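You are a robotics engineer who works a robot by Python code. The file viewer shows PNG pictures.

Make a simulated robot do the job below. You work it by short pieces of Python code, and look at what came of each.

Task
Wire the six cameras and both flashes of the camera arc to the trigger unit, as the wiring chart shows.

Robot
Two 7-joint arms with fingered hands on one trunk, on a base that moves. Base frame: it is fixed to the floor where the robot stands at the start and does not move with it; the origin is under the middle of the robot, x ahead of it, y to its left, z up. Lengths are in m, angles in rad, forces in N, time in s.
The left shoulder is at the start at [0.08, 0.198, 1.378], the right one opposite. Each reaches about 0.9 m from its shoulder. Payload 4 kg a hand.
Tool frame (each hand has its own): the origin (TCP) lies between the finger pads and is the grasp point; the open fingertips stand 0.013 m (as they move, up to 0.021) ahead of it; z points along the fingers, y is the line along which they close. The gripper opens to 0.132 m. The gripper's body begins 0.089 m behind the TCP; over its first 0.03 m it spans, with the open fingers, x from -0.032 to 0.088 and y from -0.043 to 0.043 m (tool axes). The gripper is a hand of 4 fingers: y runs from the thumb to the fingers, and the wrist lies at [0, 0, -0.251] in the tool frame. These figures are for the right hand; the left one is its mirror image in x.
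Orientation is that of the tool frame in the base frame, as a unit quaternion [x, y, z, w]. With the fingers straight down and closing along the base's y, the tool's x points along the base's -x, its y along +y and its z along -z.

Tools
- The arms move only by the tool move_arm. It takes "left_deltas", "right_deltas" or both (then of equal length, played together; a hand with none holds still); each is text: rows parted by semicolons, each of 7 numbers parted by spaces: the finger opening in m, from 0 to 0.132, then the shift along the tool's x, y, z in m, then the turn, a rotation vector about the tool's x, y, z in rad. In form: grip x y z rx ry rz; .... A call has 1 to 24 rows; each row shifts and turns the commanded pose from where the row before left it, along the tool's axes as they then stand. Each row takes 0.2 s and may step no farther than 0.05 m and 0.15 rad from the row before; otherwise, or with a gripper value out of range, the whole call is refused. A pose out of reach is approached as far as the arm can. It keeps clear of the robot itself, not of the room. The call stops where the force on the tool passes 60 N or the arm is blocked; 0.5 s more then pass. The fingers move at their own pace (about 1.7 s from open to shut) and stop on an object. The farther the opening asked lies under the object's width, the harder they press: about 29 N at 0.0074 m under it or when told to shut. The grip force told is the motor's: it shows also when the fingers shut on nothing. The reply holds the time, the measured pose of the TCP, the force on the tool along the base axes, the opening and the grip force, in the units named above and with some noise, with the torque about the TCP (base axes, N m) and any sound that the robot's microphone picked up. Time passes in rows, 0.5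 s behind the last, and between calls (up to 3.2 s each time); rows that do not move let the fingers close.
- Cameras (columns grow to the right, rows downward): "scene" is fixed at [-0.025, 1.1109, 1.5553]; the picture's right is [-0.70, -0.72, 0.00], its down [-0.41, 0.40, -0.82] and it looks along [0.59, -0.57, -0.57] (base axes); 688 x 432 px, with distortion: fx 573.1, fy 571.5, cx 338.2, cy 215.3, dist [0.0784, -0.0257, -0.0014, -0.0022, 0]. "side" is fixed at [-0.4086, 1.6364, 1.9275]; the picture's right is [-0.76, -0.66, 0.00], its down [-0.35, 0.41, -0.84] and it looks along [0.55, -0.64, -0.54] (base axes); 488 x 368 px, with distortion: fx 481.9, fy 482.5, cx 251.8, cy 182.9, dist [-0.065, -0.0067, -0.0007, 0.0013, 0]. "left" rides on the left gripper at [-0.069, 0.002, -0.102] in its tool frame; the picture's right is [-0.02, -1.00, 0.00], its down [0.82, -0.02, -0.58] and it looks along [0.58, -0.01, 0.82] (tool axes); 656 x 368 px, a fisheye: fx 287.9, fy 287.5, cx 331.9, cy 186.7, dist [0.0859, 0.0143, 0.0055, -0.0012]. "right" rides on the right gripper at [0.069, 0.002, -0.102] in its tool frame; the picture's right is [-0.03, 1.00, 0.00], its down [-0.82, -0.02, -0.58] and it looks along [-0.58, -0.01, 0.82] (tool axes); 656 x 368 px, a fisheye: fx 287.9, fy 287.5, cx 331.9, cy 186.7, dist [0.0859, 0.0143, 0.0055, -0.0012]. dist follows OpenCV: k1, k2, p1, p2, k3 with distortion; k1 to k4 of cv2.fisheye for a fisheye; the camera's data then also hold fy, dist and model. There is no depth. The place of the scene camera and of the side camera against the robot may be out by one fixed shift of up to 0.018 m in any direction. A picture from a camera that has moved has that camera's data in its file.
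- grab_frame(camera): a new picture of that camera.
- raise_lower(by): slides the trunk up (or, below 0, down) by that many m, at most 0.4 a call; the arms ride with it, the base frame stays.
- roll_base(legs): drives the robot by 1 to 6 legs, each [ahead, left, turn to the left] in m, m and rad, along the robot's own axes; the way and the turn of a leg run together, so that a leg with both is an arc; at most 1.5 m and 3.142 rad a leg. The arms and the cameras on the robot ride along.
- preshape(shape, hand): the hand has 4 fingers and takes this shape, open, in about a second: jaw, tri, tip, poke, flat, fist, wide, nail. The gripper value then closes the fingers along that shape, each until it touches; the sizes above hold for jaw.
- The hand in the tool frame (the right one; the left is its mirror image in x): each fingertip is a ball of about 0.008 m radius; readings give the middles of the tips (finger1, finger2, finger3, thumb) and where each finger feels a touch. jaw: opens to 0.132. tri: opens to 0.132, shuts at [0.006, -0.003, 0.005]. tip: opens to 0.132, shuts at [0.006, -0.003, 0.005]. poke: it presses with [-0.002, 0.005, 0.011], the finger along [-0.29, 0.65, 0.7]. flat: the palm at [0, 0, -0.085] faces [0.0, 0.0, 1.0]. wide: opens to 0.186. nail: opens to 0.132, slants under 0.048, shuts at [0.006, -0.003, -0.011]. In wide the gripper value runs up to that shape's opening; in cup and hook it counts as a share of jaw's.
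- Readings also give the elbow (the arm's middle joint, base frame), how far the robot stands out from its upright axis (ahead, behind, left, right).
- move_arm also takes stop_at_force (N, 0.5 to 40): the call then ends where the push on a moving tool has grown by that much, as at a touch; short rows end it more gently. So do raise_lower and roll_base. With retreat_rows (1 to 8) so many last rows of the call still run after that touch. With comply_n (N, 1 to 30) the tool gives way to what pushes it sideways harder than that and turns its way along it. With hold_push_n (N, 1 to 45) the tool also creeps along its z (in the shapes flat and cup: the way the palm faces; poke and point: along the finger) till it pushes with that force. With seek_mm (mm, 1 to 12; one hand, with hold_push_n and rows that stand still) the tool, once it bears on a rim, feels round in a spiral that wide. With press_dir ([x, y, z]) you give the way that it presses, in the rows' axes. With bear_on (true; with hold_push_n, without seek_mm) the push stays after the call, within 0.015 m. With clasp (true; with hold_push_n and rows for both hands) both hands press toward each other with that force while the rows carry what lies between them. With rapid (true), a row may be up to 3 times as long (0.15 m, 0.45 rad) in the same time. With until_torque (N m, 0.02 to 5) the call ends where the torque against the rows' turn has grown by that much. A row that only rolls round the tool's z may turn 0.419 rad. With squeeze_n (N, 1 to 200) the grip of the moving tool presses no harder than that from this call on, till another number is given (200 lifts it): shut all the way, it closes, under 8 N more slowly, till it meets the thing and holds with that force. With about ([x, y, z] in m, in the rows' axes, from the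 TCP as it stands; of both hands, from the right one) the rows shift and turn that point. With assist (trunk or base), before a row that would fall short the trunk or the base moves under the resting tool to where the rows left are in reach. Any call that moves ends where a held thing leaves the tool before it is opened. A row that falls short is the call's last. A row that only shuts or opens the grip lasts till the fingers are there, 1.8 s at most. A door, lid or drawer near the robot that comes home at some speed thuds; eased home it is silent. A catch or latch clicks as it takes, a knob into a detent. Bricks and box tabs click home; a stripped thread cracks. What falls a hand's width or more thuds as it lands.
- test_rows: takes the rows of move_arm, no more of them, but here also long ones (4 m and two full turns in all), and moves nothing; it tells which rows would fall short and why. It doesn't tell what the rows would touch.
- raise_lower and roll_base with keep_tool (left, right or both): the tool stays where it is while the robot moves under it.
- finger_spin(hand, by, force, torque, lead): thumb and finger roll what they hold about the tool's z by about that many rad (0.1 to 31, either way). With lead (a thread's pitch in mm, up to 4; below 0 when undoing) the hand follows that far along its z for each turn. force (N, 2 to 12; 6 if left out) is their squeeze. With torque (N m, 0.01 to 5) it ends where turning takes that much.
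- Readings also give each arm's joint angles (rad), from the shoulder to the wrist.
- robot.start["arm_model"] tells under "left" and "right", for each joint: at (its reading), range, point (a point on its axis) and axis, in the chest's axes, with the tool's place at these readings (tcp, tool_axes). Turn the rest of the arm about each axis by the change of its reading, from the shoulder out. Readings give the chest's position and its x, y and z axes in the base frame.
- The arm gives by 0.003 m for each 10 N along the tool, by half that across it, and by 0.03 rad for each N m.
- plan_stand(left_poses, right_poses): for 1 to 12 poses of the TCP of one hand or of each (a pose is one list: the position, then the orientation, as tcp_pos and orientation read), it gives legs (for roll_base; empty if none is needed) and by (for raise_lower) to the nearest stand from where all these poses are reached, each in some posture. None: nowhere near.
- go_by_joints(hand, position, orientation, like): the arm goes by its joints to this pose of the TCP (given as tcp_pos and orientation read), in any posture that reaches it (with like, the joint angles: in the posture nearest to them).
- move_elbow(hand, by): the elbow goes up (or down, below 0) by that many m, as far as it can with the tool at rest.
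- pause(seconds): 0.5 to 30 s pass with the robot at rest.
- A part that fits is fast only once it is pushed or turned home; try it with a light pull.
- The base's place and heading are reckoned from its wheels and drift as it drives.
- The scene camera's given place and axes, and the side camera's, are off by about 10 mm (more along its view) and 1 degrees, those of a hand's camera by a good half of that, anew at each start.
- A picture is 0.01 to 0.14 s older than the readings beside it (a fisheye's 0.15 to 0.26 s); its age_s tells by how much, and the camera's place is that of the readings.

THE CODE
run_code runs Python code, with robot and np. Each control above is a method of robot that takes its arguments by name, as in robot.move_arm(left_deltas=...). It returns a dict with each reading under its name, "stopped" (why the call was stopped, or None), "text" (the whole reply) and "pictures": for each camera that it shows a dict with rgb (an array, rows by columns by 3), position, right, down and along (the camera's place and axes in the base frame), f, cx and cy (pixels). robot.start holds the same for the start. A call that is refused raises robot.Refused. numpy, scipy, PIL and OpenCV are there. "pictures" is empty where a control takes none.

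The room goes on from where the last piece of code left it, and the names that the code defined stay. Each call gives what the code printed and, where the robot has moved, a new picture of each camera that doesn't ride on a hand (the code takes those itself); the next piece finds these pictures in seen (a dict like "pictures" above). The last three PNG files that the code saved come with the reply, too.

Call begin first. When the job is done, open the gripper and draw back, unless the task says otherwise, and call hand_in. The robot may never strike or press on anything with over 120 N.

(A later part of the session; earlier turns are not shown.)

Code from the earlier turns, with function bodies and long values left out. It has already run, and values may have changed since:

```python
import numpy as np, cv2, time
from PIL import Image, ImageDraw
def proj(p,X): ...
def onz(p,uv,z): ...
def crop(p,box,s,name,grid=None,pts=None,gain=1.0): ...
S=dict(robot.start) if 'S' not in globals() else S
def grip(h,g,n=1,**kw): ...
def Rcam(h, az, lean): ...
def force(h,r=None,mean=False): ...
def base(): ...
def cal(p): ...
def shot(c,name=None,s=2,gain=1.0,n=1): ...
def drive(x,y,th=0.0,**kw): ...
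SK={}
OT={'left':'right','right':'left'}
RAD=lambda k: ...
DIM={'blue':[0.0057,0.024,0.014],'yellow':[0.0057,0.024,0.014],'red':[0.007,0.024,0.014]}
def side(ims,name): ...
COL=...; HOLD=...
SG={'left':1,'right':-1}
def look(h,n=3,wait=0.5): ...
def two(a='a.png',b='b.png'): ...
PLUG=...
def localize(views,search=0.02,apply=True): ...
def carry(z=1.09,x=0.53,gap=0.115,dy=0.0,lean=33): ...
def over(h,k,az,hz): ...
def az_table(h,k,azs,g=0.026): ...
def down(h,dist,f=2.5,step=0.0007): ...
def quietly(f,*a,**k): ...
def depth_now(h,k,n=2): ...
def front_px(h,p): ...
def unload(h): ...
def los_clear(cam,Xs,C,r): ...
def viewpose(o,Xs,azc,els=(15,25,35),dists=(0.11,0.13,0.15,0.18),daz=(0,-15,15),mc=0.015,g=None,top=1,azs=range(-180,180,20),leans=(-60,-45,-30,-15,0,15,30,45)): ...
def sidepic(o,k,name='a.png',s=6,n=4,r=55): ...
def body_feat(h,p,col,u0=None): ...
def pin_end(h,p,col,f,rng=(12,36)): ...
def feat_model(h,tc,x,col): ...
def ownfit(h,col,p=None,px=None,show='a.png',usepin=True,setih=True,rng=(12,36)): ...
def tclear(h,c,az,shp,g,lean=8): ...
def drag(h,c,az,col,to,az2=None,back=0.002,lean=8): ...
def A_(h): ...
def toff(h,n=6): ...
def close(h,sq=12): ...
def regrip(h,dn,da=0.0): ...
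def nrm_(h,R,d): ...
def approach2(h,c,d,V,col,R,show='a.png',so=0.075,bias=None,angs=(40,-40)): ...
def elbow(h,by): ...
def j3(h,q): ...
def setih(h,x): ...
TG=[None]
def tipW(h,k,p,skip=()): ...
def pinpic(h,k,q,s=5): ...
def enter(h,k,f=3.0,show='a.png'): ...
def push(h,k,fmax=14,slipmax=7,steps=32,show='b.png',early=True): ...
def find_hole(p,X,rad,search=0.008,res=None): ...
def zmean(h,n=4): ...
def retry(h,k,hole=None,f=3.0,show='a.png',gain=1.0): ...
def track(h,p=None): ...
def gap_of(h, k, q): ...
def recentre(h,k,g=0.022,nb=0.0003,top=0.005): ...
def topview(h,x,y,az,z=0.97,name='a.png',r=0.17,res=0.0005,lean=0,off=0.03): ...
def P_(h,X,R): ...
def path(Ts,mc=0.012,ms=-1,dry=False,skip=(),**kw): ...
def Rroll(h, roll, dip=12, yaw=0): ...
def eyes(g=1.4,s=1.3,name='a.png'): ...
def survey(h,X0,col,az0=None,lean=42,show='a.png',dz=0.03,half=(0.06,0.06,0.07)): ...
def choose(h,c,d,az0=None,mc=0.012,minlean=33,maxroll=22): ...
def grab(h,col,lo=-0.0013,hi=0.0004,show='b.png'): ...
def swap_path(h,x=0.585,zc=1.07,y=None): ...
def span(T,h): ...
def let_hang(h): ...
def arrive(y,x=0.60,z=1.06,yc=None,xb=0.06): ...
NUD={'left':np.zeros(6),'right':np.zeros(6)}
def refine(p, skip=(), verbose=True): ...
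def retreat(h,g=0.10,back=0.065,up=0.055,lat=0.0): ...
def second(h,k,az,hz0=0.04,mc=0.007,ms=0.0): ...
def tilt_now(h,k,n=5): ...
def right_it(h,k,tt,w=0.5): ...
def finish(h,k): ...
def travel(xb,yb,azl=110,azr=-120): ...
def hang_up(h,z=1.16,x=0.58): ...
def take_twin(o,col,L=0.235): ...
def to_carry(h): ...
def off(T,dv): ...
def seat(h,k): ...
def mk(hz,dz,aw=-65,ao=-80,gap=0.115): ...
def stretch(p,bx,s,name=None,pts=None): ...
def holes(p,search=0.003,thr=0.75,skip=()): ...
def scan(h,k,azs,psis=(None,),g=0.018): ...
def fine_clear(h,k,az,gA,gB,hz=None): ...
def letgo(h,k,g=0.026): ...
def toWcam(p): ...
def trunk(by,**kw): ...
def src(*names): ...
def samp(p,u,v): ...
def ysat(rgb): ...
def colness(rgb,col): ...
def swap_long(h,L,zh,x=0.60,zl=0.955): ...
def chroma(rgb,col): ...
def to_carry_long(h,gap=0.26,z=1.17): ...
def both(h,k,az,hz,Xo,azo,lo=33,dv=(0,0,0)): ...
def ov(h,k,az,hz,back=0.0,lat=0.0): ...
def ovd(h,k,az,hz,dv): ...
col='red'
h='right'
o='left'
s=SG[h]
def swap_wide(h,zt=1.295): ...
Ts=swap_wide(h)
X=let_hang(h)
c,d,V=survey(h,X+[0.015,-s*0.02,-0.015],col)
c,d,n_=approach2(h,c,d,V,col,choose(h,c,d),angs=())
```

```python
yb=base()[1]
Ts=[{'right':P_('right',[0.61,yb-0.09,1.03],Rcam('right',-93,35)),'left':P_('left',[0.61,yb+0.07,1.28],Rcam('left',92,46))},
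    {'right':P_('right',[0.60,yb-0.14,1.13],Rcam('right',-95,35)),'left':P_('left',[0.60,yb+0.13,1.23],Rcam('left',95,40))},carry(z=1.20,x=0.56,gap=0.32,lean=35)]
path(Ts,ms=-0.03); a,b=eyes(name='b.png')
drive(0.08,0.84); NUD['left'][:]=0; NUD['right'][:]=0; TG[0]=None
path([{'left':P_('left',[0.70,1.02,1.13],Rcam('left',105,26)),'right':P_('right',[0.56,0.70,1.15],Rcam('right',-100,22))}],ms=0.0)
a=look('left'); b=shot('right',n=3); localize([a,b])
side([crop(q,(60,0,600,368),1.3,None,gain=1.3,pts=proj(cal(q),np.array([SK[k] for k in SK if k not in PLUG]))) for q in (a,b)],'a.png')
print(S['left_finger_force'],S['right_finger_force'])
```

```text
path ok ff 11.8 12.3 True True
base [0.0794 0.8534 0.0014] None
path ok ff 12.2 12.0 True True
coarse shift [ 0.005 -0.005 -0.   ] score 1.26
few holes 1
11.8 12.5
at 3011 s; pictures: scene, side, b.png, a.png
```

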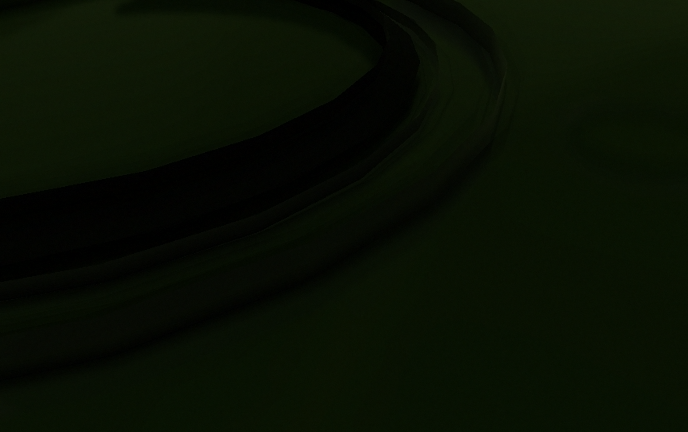

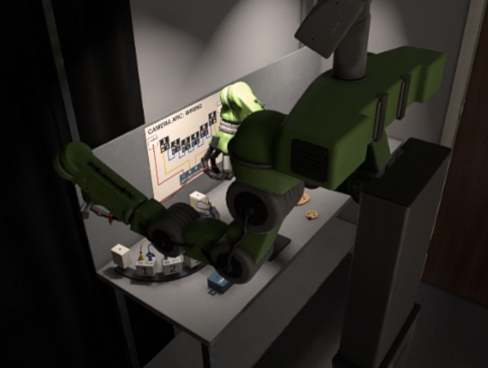

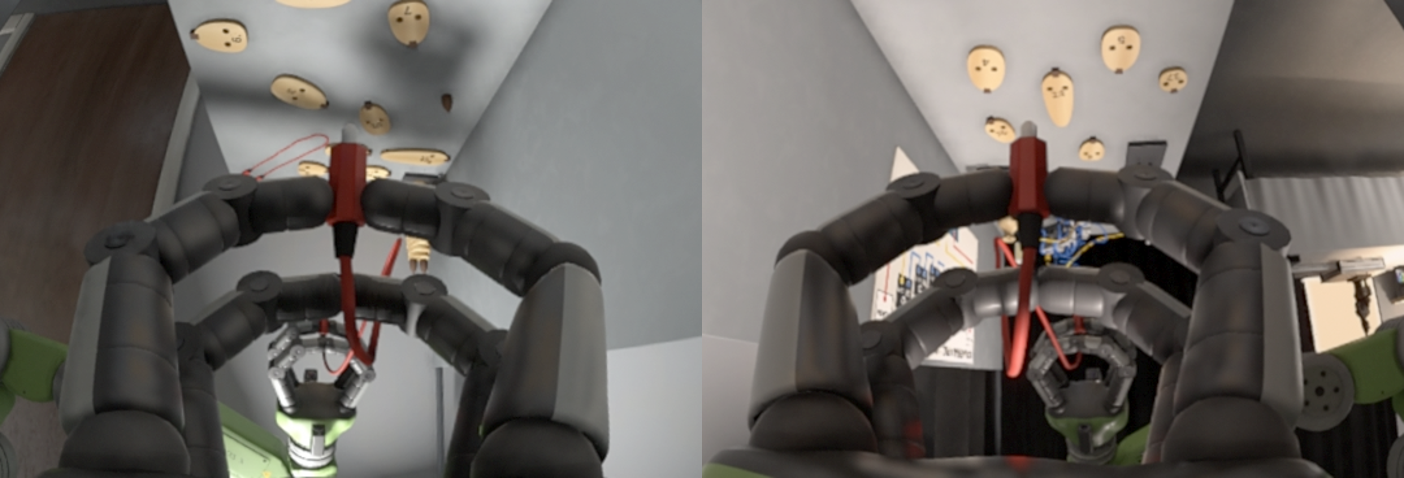

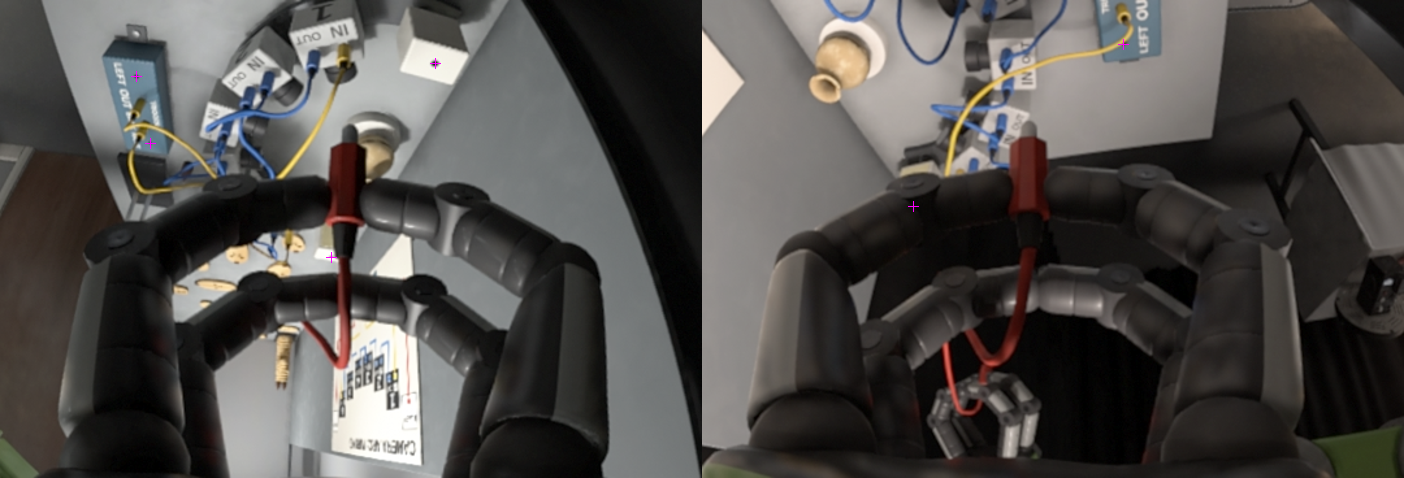

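```python
h='left'; o='right'; k='FL'; print(base(),holes(cal(a),0.004))
ims=[ownfit(hh,col,show=None)[1] for hh in HOLD]; side(ims,'a.png')
az_table(h,k,(120,135,145,155,165,180,200))
```

```text
[0.0845 0.8484 0.0014] {'FL': (array([394.0619,  48.4507]), 0.9764275550842285, 215.2806396484375, array([0.7981, 0.9466, 0.9188]))}
(body only psi 38.5) left own: psi 40.0 side -1.9 s 5.3 n 0.4 y -0.4 | vf 110.0 vb 170.5 w 20.3 24.2 end [327.8  94.9] sc 0.52 res [-0.7  0.2  0.2 -0.   0.2  0.1]
   REJECTED
(body only psi 32.6) right own: psi 34.4 side -0.6 s 6.0 n 0.4 y -1.5 | vf 105.0 vb 161.3 w 24.7 29.5 end [311.   92.7] sc 0.51 res [-1.2  0.2  0.4  0.2 -0.3  0.2]
az 120 clear 0.0074 panel | top 0.0083 FL | sight 0.070 | ik 0.0001 q5-7 [ 0.99 -1.28 -2.51]
az 135 clear 0.0146 panel | top 0.0083 FL | sight 0.065 | ik 0.0000 q5-7 [ 0.84 -1.23 -2.16]
az 145 clear 0.0209 panel | top 0.0083 FL | sight 0.059 | ik 0.0000 q5-7 [ 0.71 -1.17 -1.94]
az 155 clear 0.0247 panel | top 0.0083 FL | sight 0.052 | ik 0.0001 q5-7 [ 0.56 -1.11 -1.7 ]
az 165 clear 0.0297 panel | top 0.0083 FL | sight 0.044 | ik 0.0002 q5-7 [ 0.4  -1.07 -1.45]
az 180 clear 0.0377 panel | top 0.0083 FL | sight 0.033 | ik 0.0000 q5-7 [ 0.15 -1.07 -1.04]
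az 200 clear 0.0258 panel | top 0.0083 FL | sight 0.028 | ik 0.0000 q5-7 [-0.1  -1.14 -0.49]
at 3011 s; pictures: a.png
```

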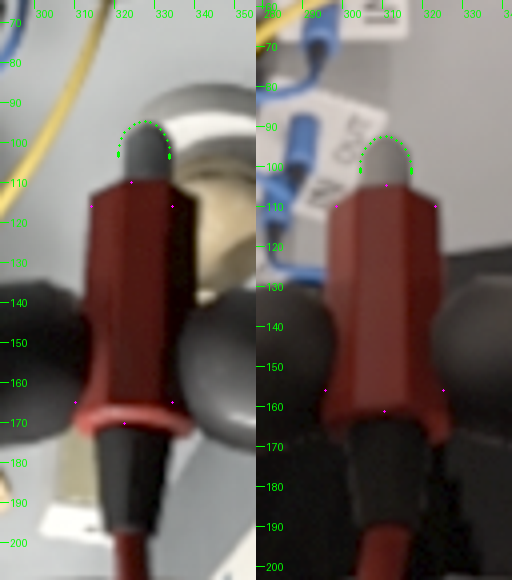

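```python
az=152; TG[0]=k
Ts=[{'left':P_('left',[0.75,0.99,1.08],Rcam('left',135,33)),'right':P_('right',[0.68,0.70,1.16],Rcam('right',-85,30))},
    both(h,k,az,0.05,[0.72,0.70,1.14],-80,dv=(0,0.01,0))]
path(Ts,dry=True); path(Ts,ms=0.0); p=look(h,n=4); x,im=ownfit(h,col,p=p,show=None); a,b=eyes(name='b.png')
path([both(h,k,az,0.012,[0.72,0.70,1.13],-80)],ms=0.0,mc=0.008,ds=0.008,stop_at_force=3)
p=look(h,n=5); x,im2=ownfit(h,col,p=p,show=None); q,H=refine(p); side([im,im2,stretch(p,(285,45,375,130),6,pts=proj(q,SK[k][None]))],'a.png')
```

```text
0 [0.0659, 'panel', 0.0, 0.0698] {'left': array([ 0.05,  0.25,  0.8 ,  0.88,  1.  , -1.84, -1.75]), 'right': array([ 0.1 ,  0.38,  1.06,  0.54,  1.72, -2.7 , -1.94])}
1 [0.0276, 'panel', 0.0, 0.0776] {'left': array([-0.06,  0.37,  0.53,  0.78,  0.66, -1.32, -1.68]), 'right': array([ 0.11,  0.68,  0.67,  0.51,  1.65, -2.58, -2.17])}
path ok ff 12.4 12.2 True True
(body only psi 37.4) left own: psi 39.6 side -2.0 s 5.6 n 0.3 y -0.8 | vf 109.9 vb 169.7 w 26.4 27.2 end [329.1  94.7] sc 0.38 res [-1.2  0.3  0.3 -0.3  0.4 -0.2]
path ok ff 11.8 12.3 True True
(body only psi 36.4) left own: psi 37.6 side -1.7 s 5.6 n 0.4 y -0.9 | vf 109.9 vb 169.2 w 26.5 26.8 end [329.   95.9] sc 0.33 res [-0.6  0.2  0.2 -0.3  0.4 -0.2]
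left sees ['FL'] err [0.01] nudge [ 0.2  0.6 -0.2  0.5  0.   0.6]
at 3019 s; pictures: scene, side, b.png, a.png
```

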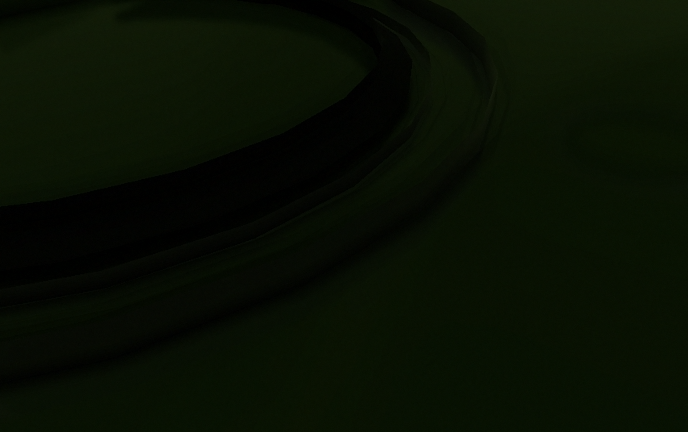

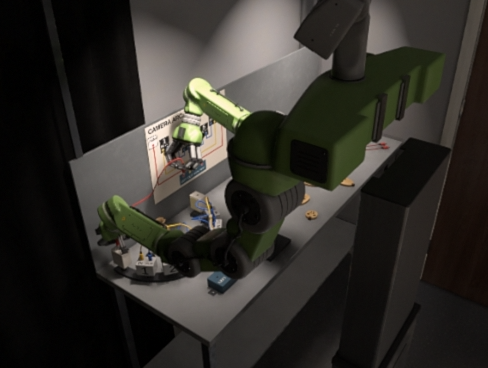

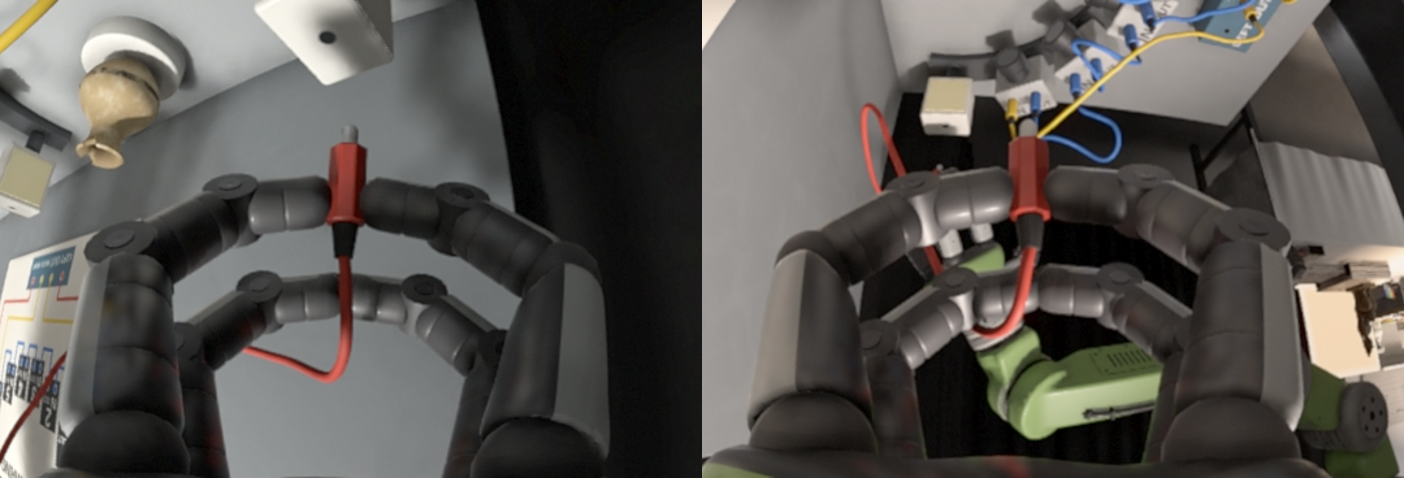

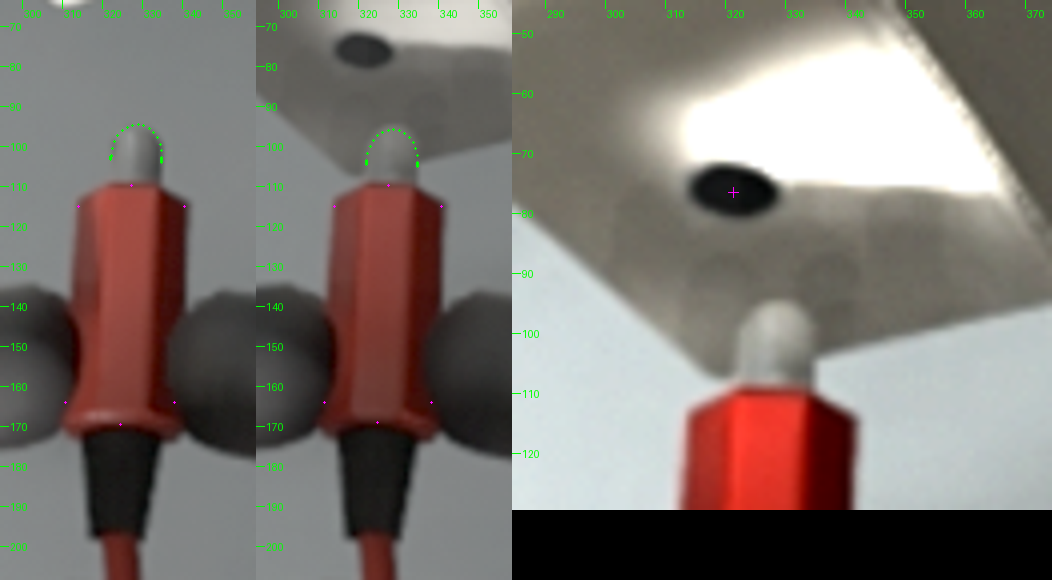

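```python
e=enter(h,k)
```

```text
tip [ 0.93  3.91 10.72] True 1
tip [-0.4   0.88  4.42] True 1
tip [ 0.23 -0.13  5.41] True 1
down: stopped in row 13 (l F [-0.2  0.6 -0.1] ff 12.0 True
now tip [-1.27  0.96 -2.55] pinch [-2.1  0.5 24.6]
at 3026 s; pictures: scene, side, a.png
```

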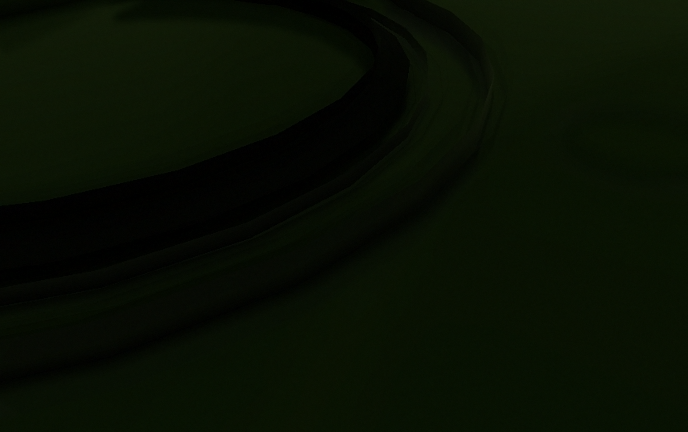

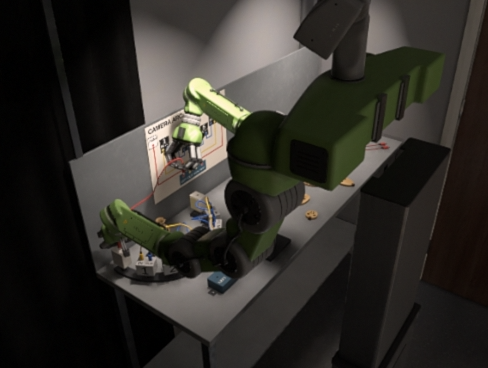

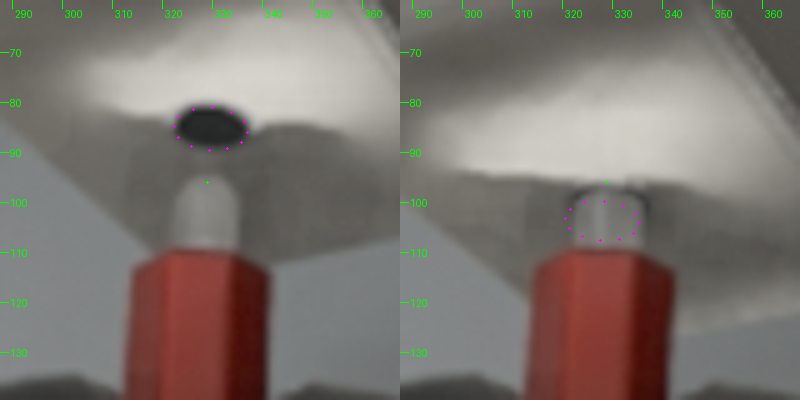

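```python
print(np.round(np.array(toff(h,2))*1000,1)); snap,why,F=push(h,k,fmax=9,slipmax=4,steps=16,early=False)
p=look(h,n=4); e,q,H,pn=tipW(h,k,p,skip=(k,)); print((e*1000).round(2),gap_of(h,k,q)[0],toff(h,2))
```

```text
[-0.2  1.   1.6]
push 1.4/0.2/-2.1 2.4/0.3/-2.4 3.4/0.6/-4.0 4.7/0.9/-5.1 4.9/1.0/-5.5 4.9/1.0/-5.5 6.5/1.2/-6.2 7.4/1.5/-6.4 8.7/1.7/-5.4 9.0/1.9/-5.5 | force snap False F [-0.3  1.4  9. ] ff 12.3 [[-0.0184, 0.0044, -0.0088], None, None, [-0.0189, -0.0065, -0.0081]]
[ 0.61 -1.6  -6.65] 0.004031884839124313 (np.float64(-0.000678543523367995), np.float64(0.0009750000000000002), np.float64(0.0023750000000000004))
at 3038 s; pictures: scene, side, b.png
```

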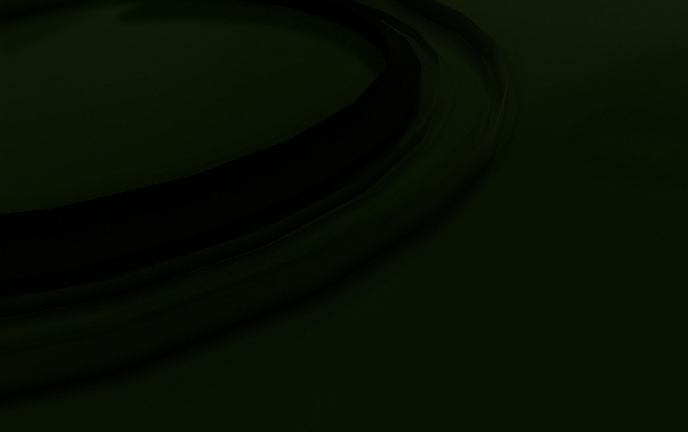

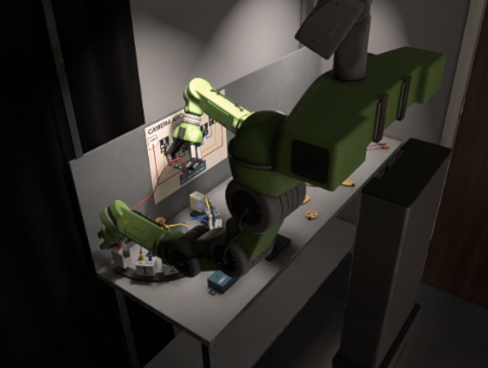

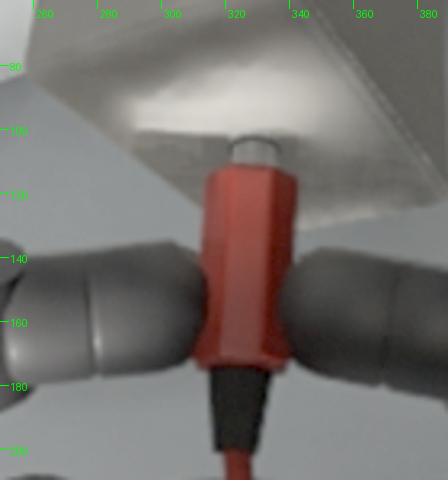

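```python
def gap_px(h,k,q,vedge,ue=None):
    # gap from the near edge of the hole (pixel row vedge) to the body's front edge
    f=body_feat(h,q,COL[0]); ue=f[2] if ue is None else ue; E=onz(q,np.array([ue,vedge]),SK[k][2]); u=q['position']-E; u[2]=0; u/=np.linalg.norm(u); C=E-u*RAD(k)
    zs=np.linspace(-0.005,0.02,26); v=proj(q,C+u*DIM[COL[0]][0]*0.96+np.outer(zs,[0,0,1]))[:,1]; return float(np.interp(f[0]-0.9,v,zs)),(C-SK[k])*1000
p=look(h,n=6); q,H=refine(p,skip=(k,)); t=np.linspace(0,2*np.pi,12,endpoint=False)
stretch(p,(300,85,360,130),12,'a.png',pts=proj(q,SK[k]+RAD(k)*np.c_[np.cos(t),np.sin(t),0*t]))
print(gap_px(h,k,q,101.5)); print(force(h,mean=True)); x,im,tt=tilt_now(h,k)
```

```text
(0.005486360180687273, array([-2.7427,  0.1166,  0.    ]))
[0.1246 1.7056 8.63  ]
(body only psi 45.5) left own: psi 45.5 side -2.1 s 5.2 n -1.6 y -0.9 | vf 111.4 vb 173.3 w 28.8 29.9 end [329.2  98.4] sc 0.41 res [ 0.  -0.  -0.   0.  -0.1  0. ]
touch n -1.0 | pin toward camera / lateral, deg: by body 5.9 -0.1, by place 6.7 -3.4 F [-0.1  1.4  8.5] []
at 3040 s; pictures: scene, side, a.png
```

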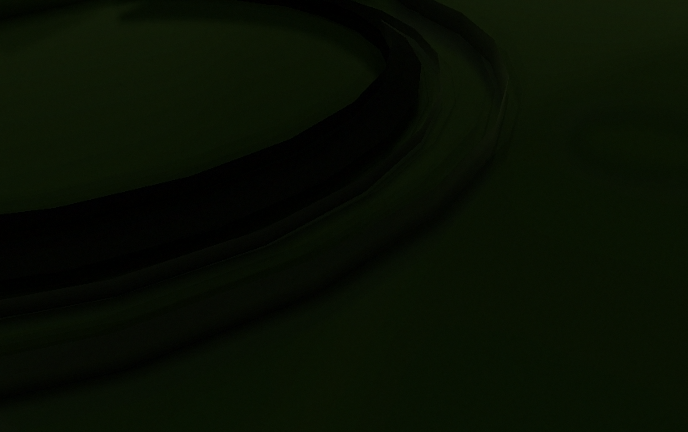

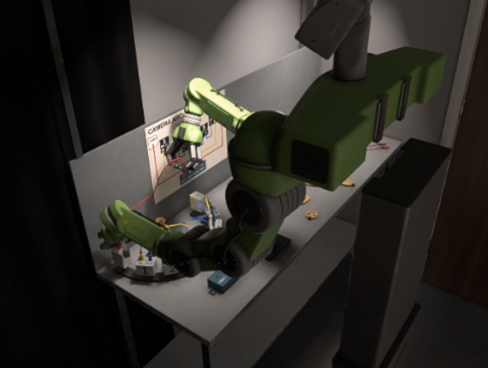

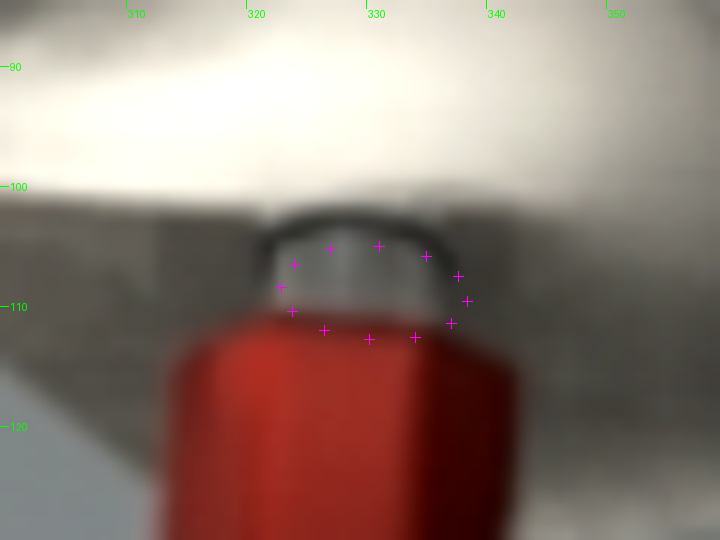

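```python
unload(h); x,im,tt=tilt_now(h,k); right_it(h,k,tt,w=0.7); x,im,tt=tilt_now(h,k)
snap,why,F=push(h,k,fmax=9,slipmax=4,steps=16,early=False)
p=look(h,n=4); q,H=refine(p,skip=(k,)); print(toff(h,2)); side([Image.open('b.png'),stretch(p,(300,85,360,130),10)],'b.png')
```

```text
(body only psi 40.5) left own: psi 40.5 side -2.0 s 5.3 n -0.1 y -1.0 | vf 110.3 vb 171.2 w 28.6 29.0 end [329.4  99. ] sc 0.45 res [ 0.  -0.  -0.  -0.  -0.1  0. ]
touch n -0.1 | pin toward camera / lateral, deg: by body 1.0 0.2, by place -0.7 0.1 F [0.1 1.1 0.7] []
swing 0.5 (np.float64(0.013265643772092434), 'FL', np.float64(4.6617116135587886e-05))
(body only psi 42.4) left own: psi 42.4 side -1.1 s 5.8 n -1.0 y -0.9 | vf 109.9 vb 171.1 w 28.1 28.1 end [328.4  98.4] sc 0.40 res [ 0. -0. -0. -0. -0. -0.]
touch n -0.6 | pin toward camera / lateral, deg: by body 2.3 0.8, by place -0.2 -4.2 F [-1.7 -0.9  0.5] []
push 2.1/0.2/-3.2 3.5/0.5/-3.2 4.7/0.7/-3.3 6.0/0.9/-3.5 7.1/1.2/-3.8 8.6/1.5/-3.9 9.6/1.9/-4.1 | force snap False F [-1.8 -1.   9.6] ff 11.8 [[-0.0198, 0.0044, -0.0077], None, None, [-0.0183, -0.0067, -0.01]]
(np.float64(-0.00034119415279528485), np.float64(0.0012749999999999984), np.float64(0.0020499999999999997))
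at 3057 s; pictures: scene, side, b.png
```

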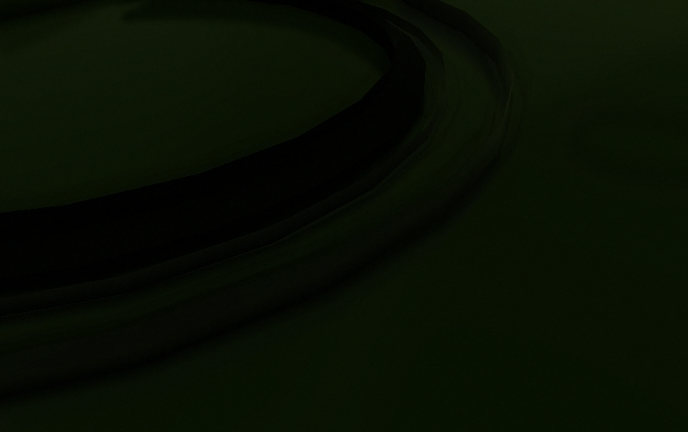

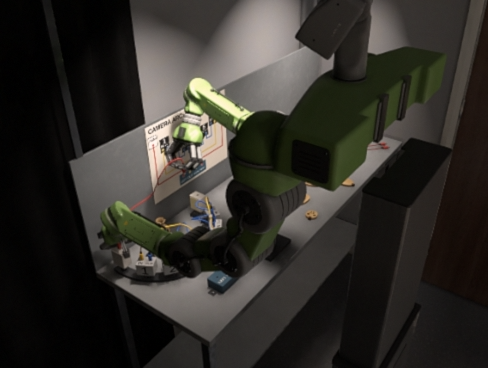

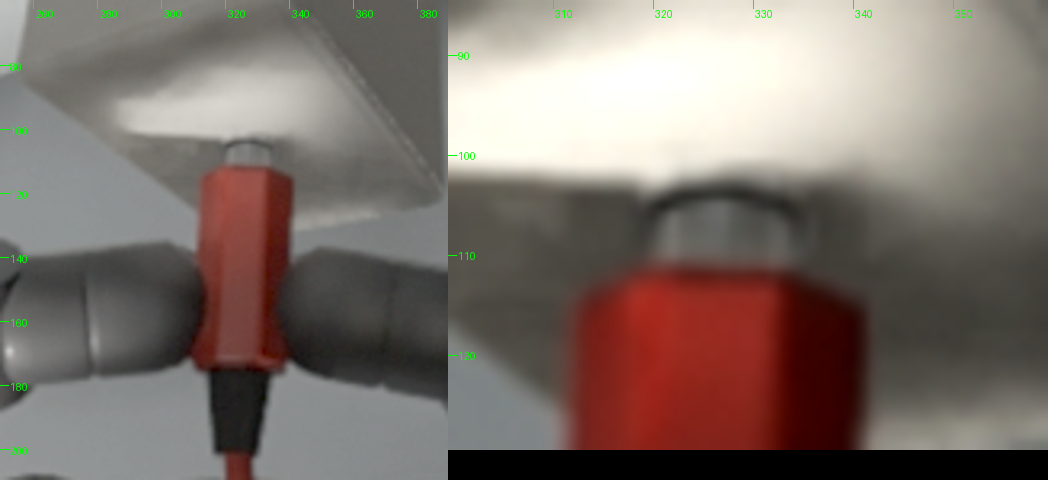

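```python
snap,why,F=push(h,k,fmax=15,slipmax=5,steps=16,early=False)
p=look(h,n=4); print(toff(h,2)); side([Image.open('b.png'),stretch(p,(300,85,360,130),10)],'b.png')
```

```text
['heard: snap']
push 9.8/0.1/-5.2 10.8/0.3/-5.3 12.4/0.7/-5.2 12.4/0.8/-5.2 9.0/1.3/-9.3* 9.8/1.3/-9.5 11.7/1.4/-9.4 13.4/1.6/-9.5 | force snap True F [-0.9  0.2 13.4] ff 11.8 [[-0.0201, 0.0049, -0.0079], None, None, [-0.019, -0.0068, -0.0094]]
(np.float64(-0.0004105909585617458), np.float64(0.0016250000000000014), np.float64(0.002574999999999999))
at 3066 s; pictures: scene, side, b.png
```

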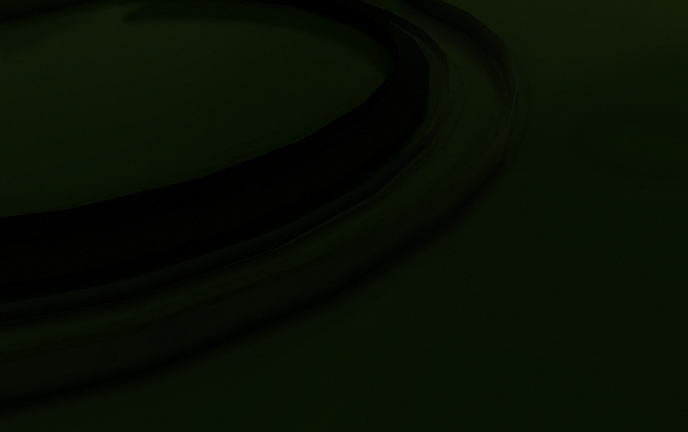

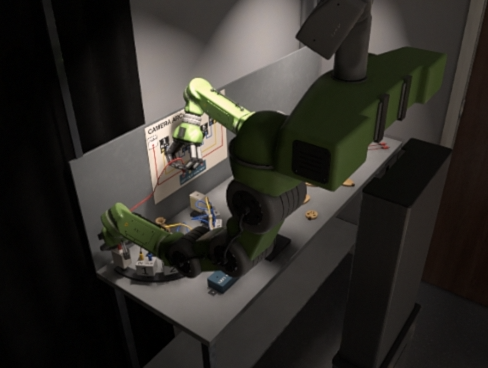

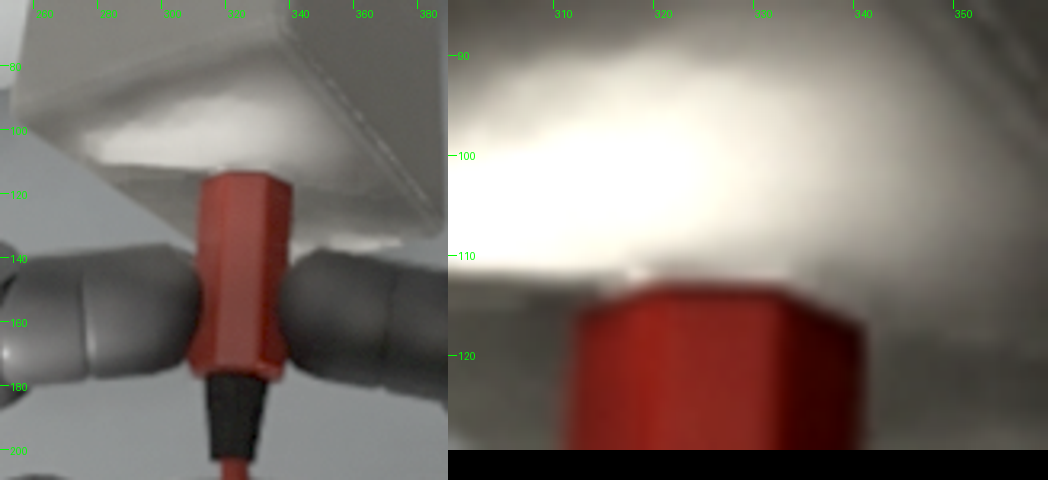

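```python
print(letgo(h,k,0.026)); grip(h,0.045); a,b=eyes()
```

```text
None
at 3077 s; pictures: scene, side, a.png
```

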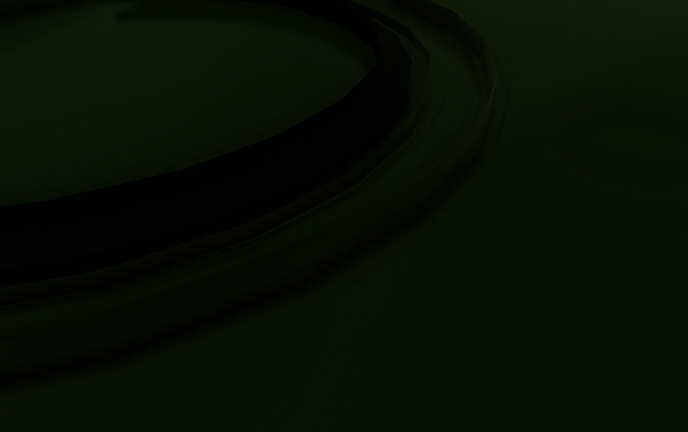

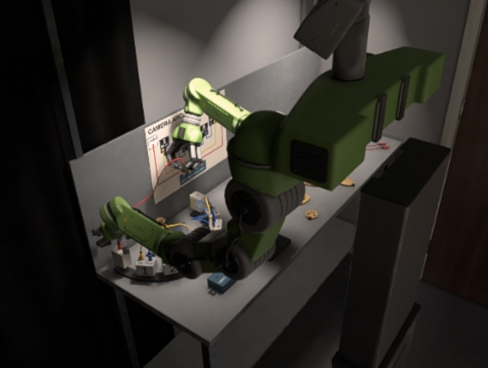

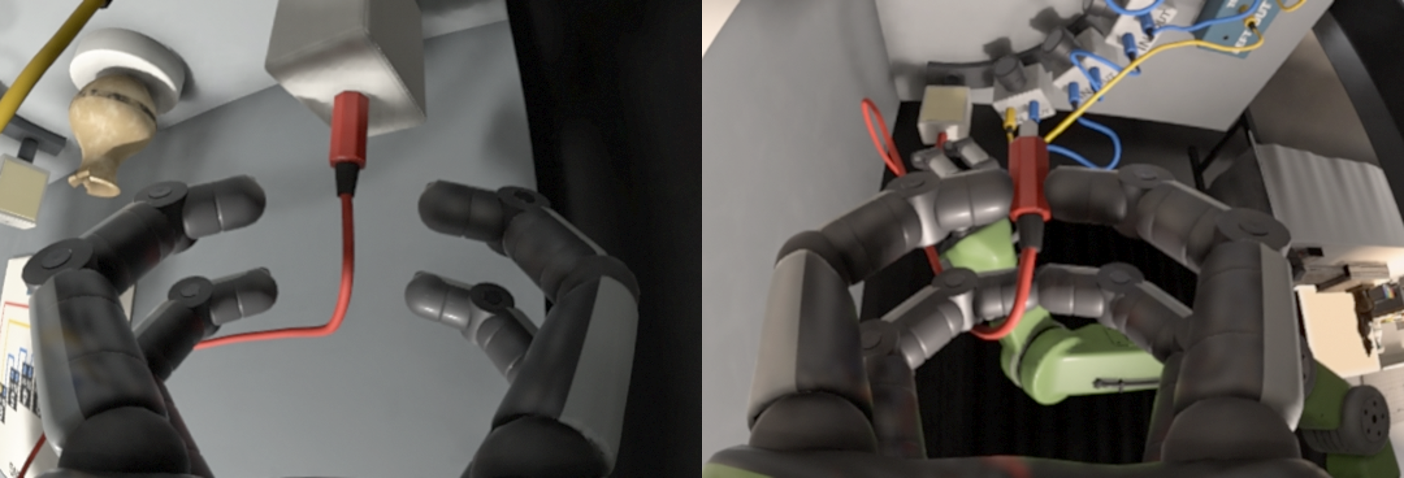

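```python
st=retreat(h,g=0.06,back=0.03,up=0.025); a=look(h,n=2)
if not st: st=retreat(h,g=0.06,back=0.035,up=0.07)
b=look(h,n=2); side([crop(q,(60,0,600,368),1.3,None,gain=1.4) for q in (a,b)],'a.png')
```

```text
retreat None [-0.6 -0.2  0.3] other ff 11.3
retreat None [-1.   0.7 -0.4] other ff 11.9
at 3086 s; pictures: scene, side, a.png
```

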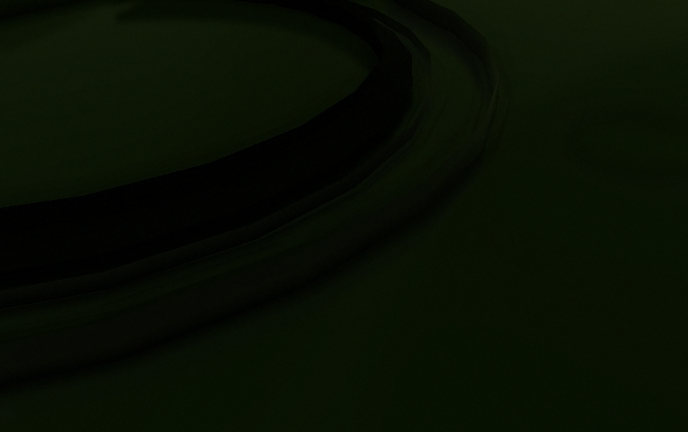

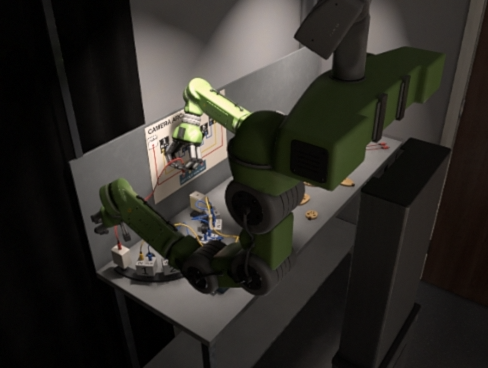

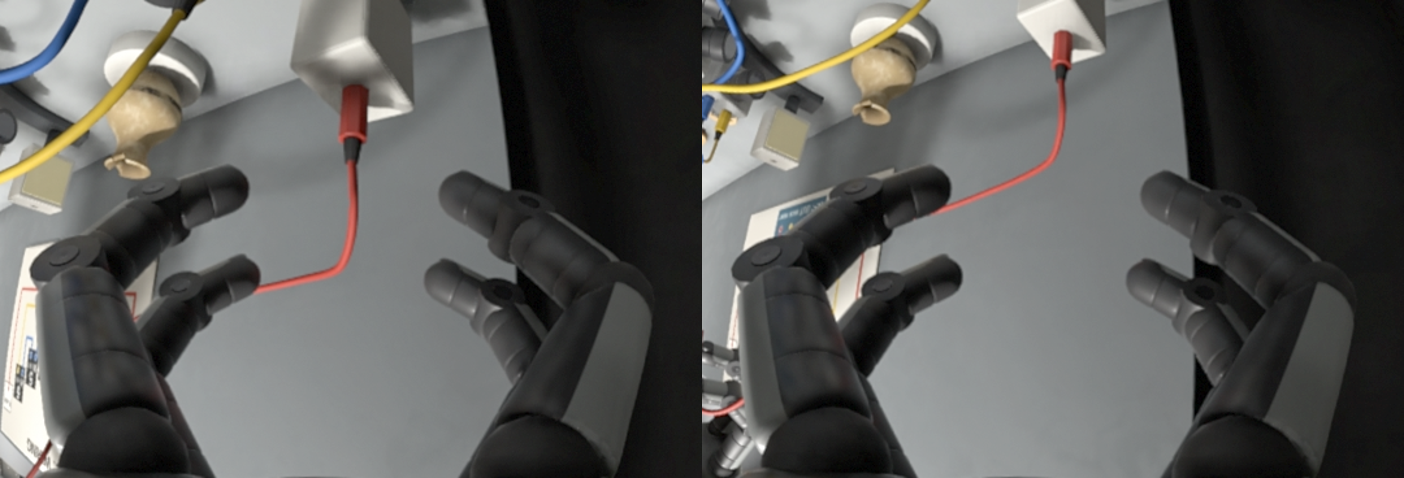

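```python
path([{'left':P_('left',[0.62,1.03,1.12],Rcam('left',140,25))},{'left':P_('left',[0.55,1.02,1.02],Rcam('left',100,25))}],ms=0.0)
h='right'; o='left'; k='TL'; TG[0]=None
path([{h:P_(h,[0.63,0.76,1.14],Rcam(h,-100,32))},{h:P_(h,[0.53,0.80,1.06],Rcam(h,-125,30))}],ms=0.0)
a,b=eyes(); x,im=ownfit(h,col,p=b,show=None)
az_table(h,k,(-100,-110,-120,-130,-135))
for az in (-110,-120,-130,-135): print(az,fine_clear(h,k,az,0.012,0.0),fine_clear(h,k,az,0.026,0.026))
```

```text
path ok ff 0.0 11.6 False True
path ok ff 0.1 11.6 False True
(body only psi 35.5) right own: psi 37.1 side -0.4 s 5.9 n 0.4 y -1.3 | vf 104.4 vb 162.4 w 28.7 29.7 end [311.2  91.1] sc 0.46 res [-1.   0.2  0.3  0.6 -1.   0.4]
az -100 clear 0.0225 rTB | top 0.0089 trig | sight 0.004 | ik 0.0000 q5-7 [ 1.11 -1.6  -2.49]
az -110 clear 0.0218 pTO | top 0.0089 trig | sight 0.010 | ik 0.0000 q5-7 [ 1.03 -1.46 -2.37]
az -120 clear 0.0182 pTO | top 0.0089 trig | sight 0.015 | ik 0.0000 q5-7 [ 0.91 -1.31 -2.23]
az -130 clear 0.0141 pTO | top 0.0089 trig | sight 0.020 | ik 0.0000 q5-7 [ 0.77 -1.17 -2.04]
az -135 clear 0.0115 pTO | top 0.0089 trig | sight 0.023 | ik 0.0000 q5-7 [ 0.68 -1.11 -1.93]
-110 20.6pTO 22.3pTO
-120 16.3pTO 18.2pTO
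-130 10.1pTO 13.2pTO
-135 7.0pTO 10.4pTO
at 3096 s; pictures: scene, side, a.png
```

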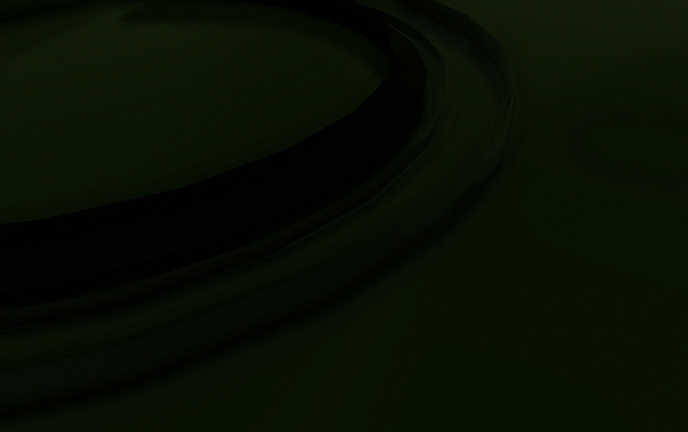

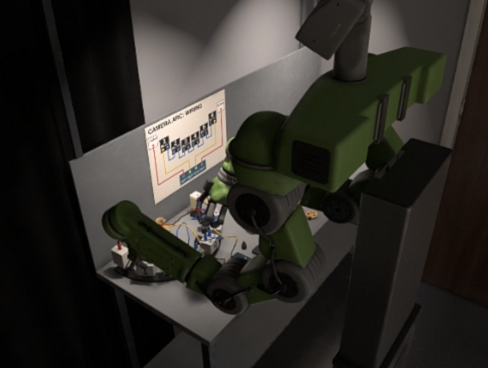

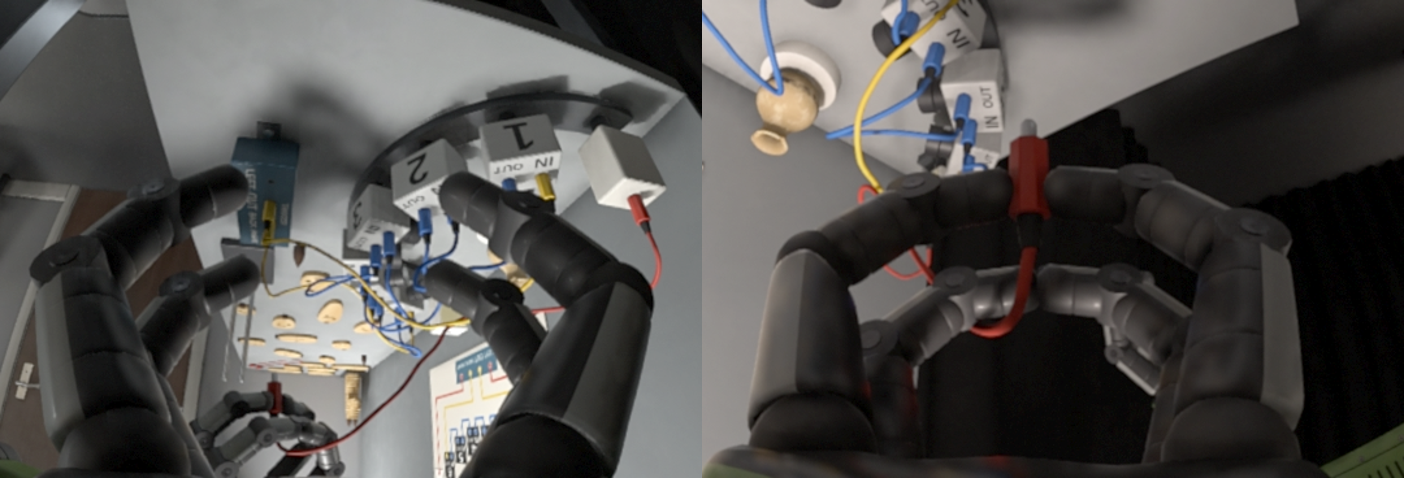

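```python
az=-122; TG[0]=k
Ts=[ovd(h,k,az,0.11,(0,0.0)),ovd(h,k,az,0.055,(0,0.0))]
path(Ts+[ovd(h,k,az,0.012,(0,0))],dry=True); path(Ts,ms=0.0,mc=0.008,stop_at_force=3)
a,b=eyes(); q,H=refine(b); x,im=ownfit(h,col,p=b,show=None)
```

```text
0 [0.094, 'r3O', 0.0, 0.0859] {'right': array([-0.19, -0.77,  1.11,  1.44,  0.96, -1.61, -1.92])}
1 [0.0456, 'rTO', 0.0, 0.0887] {'right': array([-0.19, -0.71,  0.99,  1.37,  0.91, -1.45, -2.05])}
2 [0.0185, 'rTO', 0.0, 0.0879] {'right': array([-0.19, -0.64,  0.89,  1.29,  0.89, -1.33, -2.15])}
path ok ff 0.0 11.8 False True
(body only psi 35.7) right own: psi 36.9 side -0.8 s 5.9 n 0.5 y -1.5 | vf 104.3 vb 162.3 w 26.8 30.0 end [310.7  91.3] sc 0.52 res [-0.7  0.2  0.3 -0.1  0.1  0. ]
at 3102 s; pictures: scene, side, a.png
```

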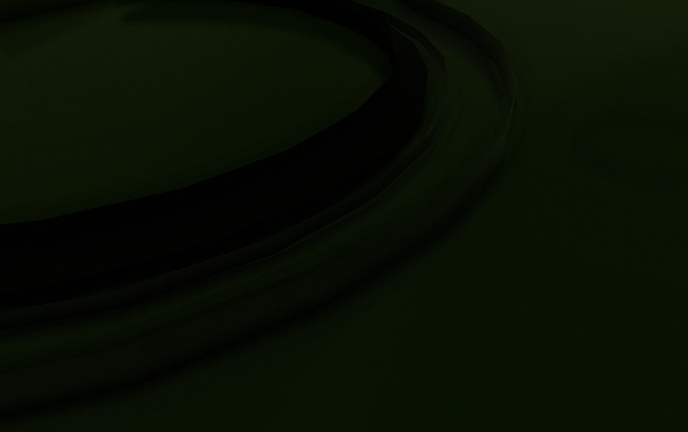

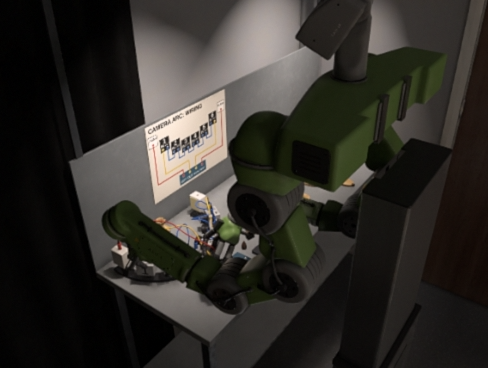

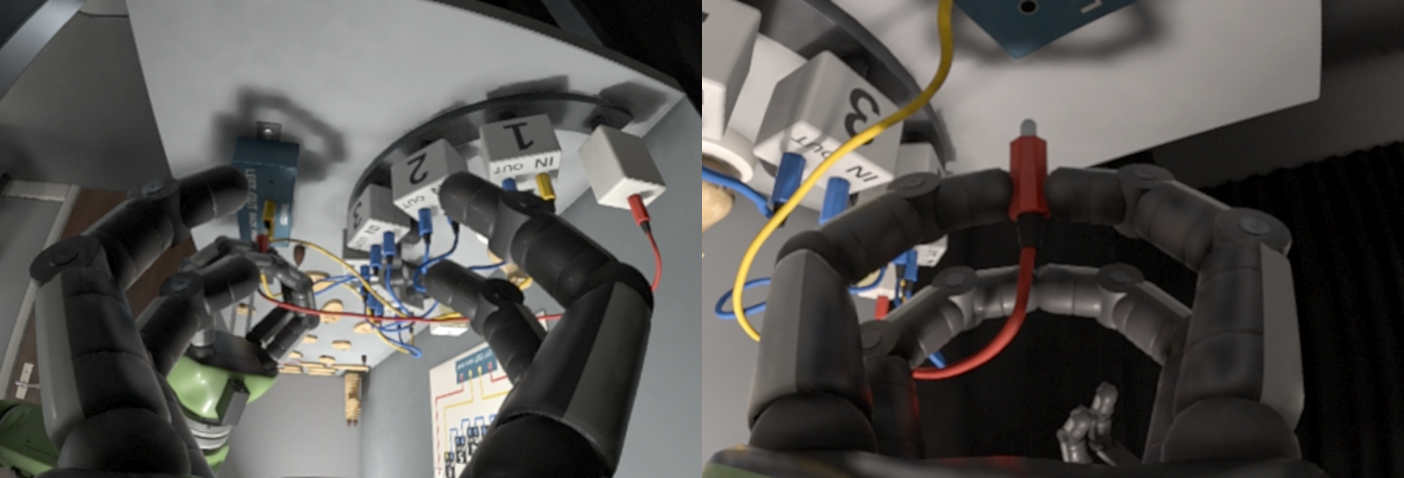

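```python
path([ovd(h,k,az,0.012,(0,0))],ms=0.0,mc=0.007,ds=0.006,stop_at_force=3)
p=look(h,n=5); x,im=ownfit(h,col,p=p,show=None); q,H=refine(p); print(find_hole(q,SK[k],RAD(k),0.006))
side([im,stretch(p,(270,40,360,125),6,pts=proj(q,SK[k][None])),crop(p,(60,0,460,368),1.4,None,gain=1.3)],'a.png')
```

```text
path ok ff 0.1 12.0 False True
(body only psi 36.7) right own: psi 33.6 side -1.2 s 5.4 n 0.8 y -1.3 | vf 103.9 vb 162.5 w 25.1 28.8 end [310.8  94.4] sc 0.34 res [ 2.2 -0.3 -0.5  0.4 -0.5  0.2]
right sees ['TL'] err [0.01] nudge [-0.5  0.2 -0.1  0.1  0.5  0.5]
(array([312.2205,  68.0591]), 0.9495106339454651, 23.48223304748535, array([0.5079, 0.8142, 0.8549]))
at 3105 s; pictures: scene, side, a.png
```

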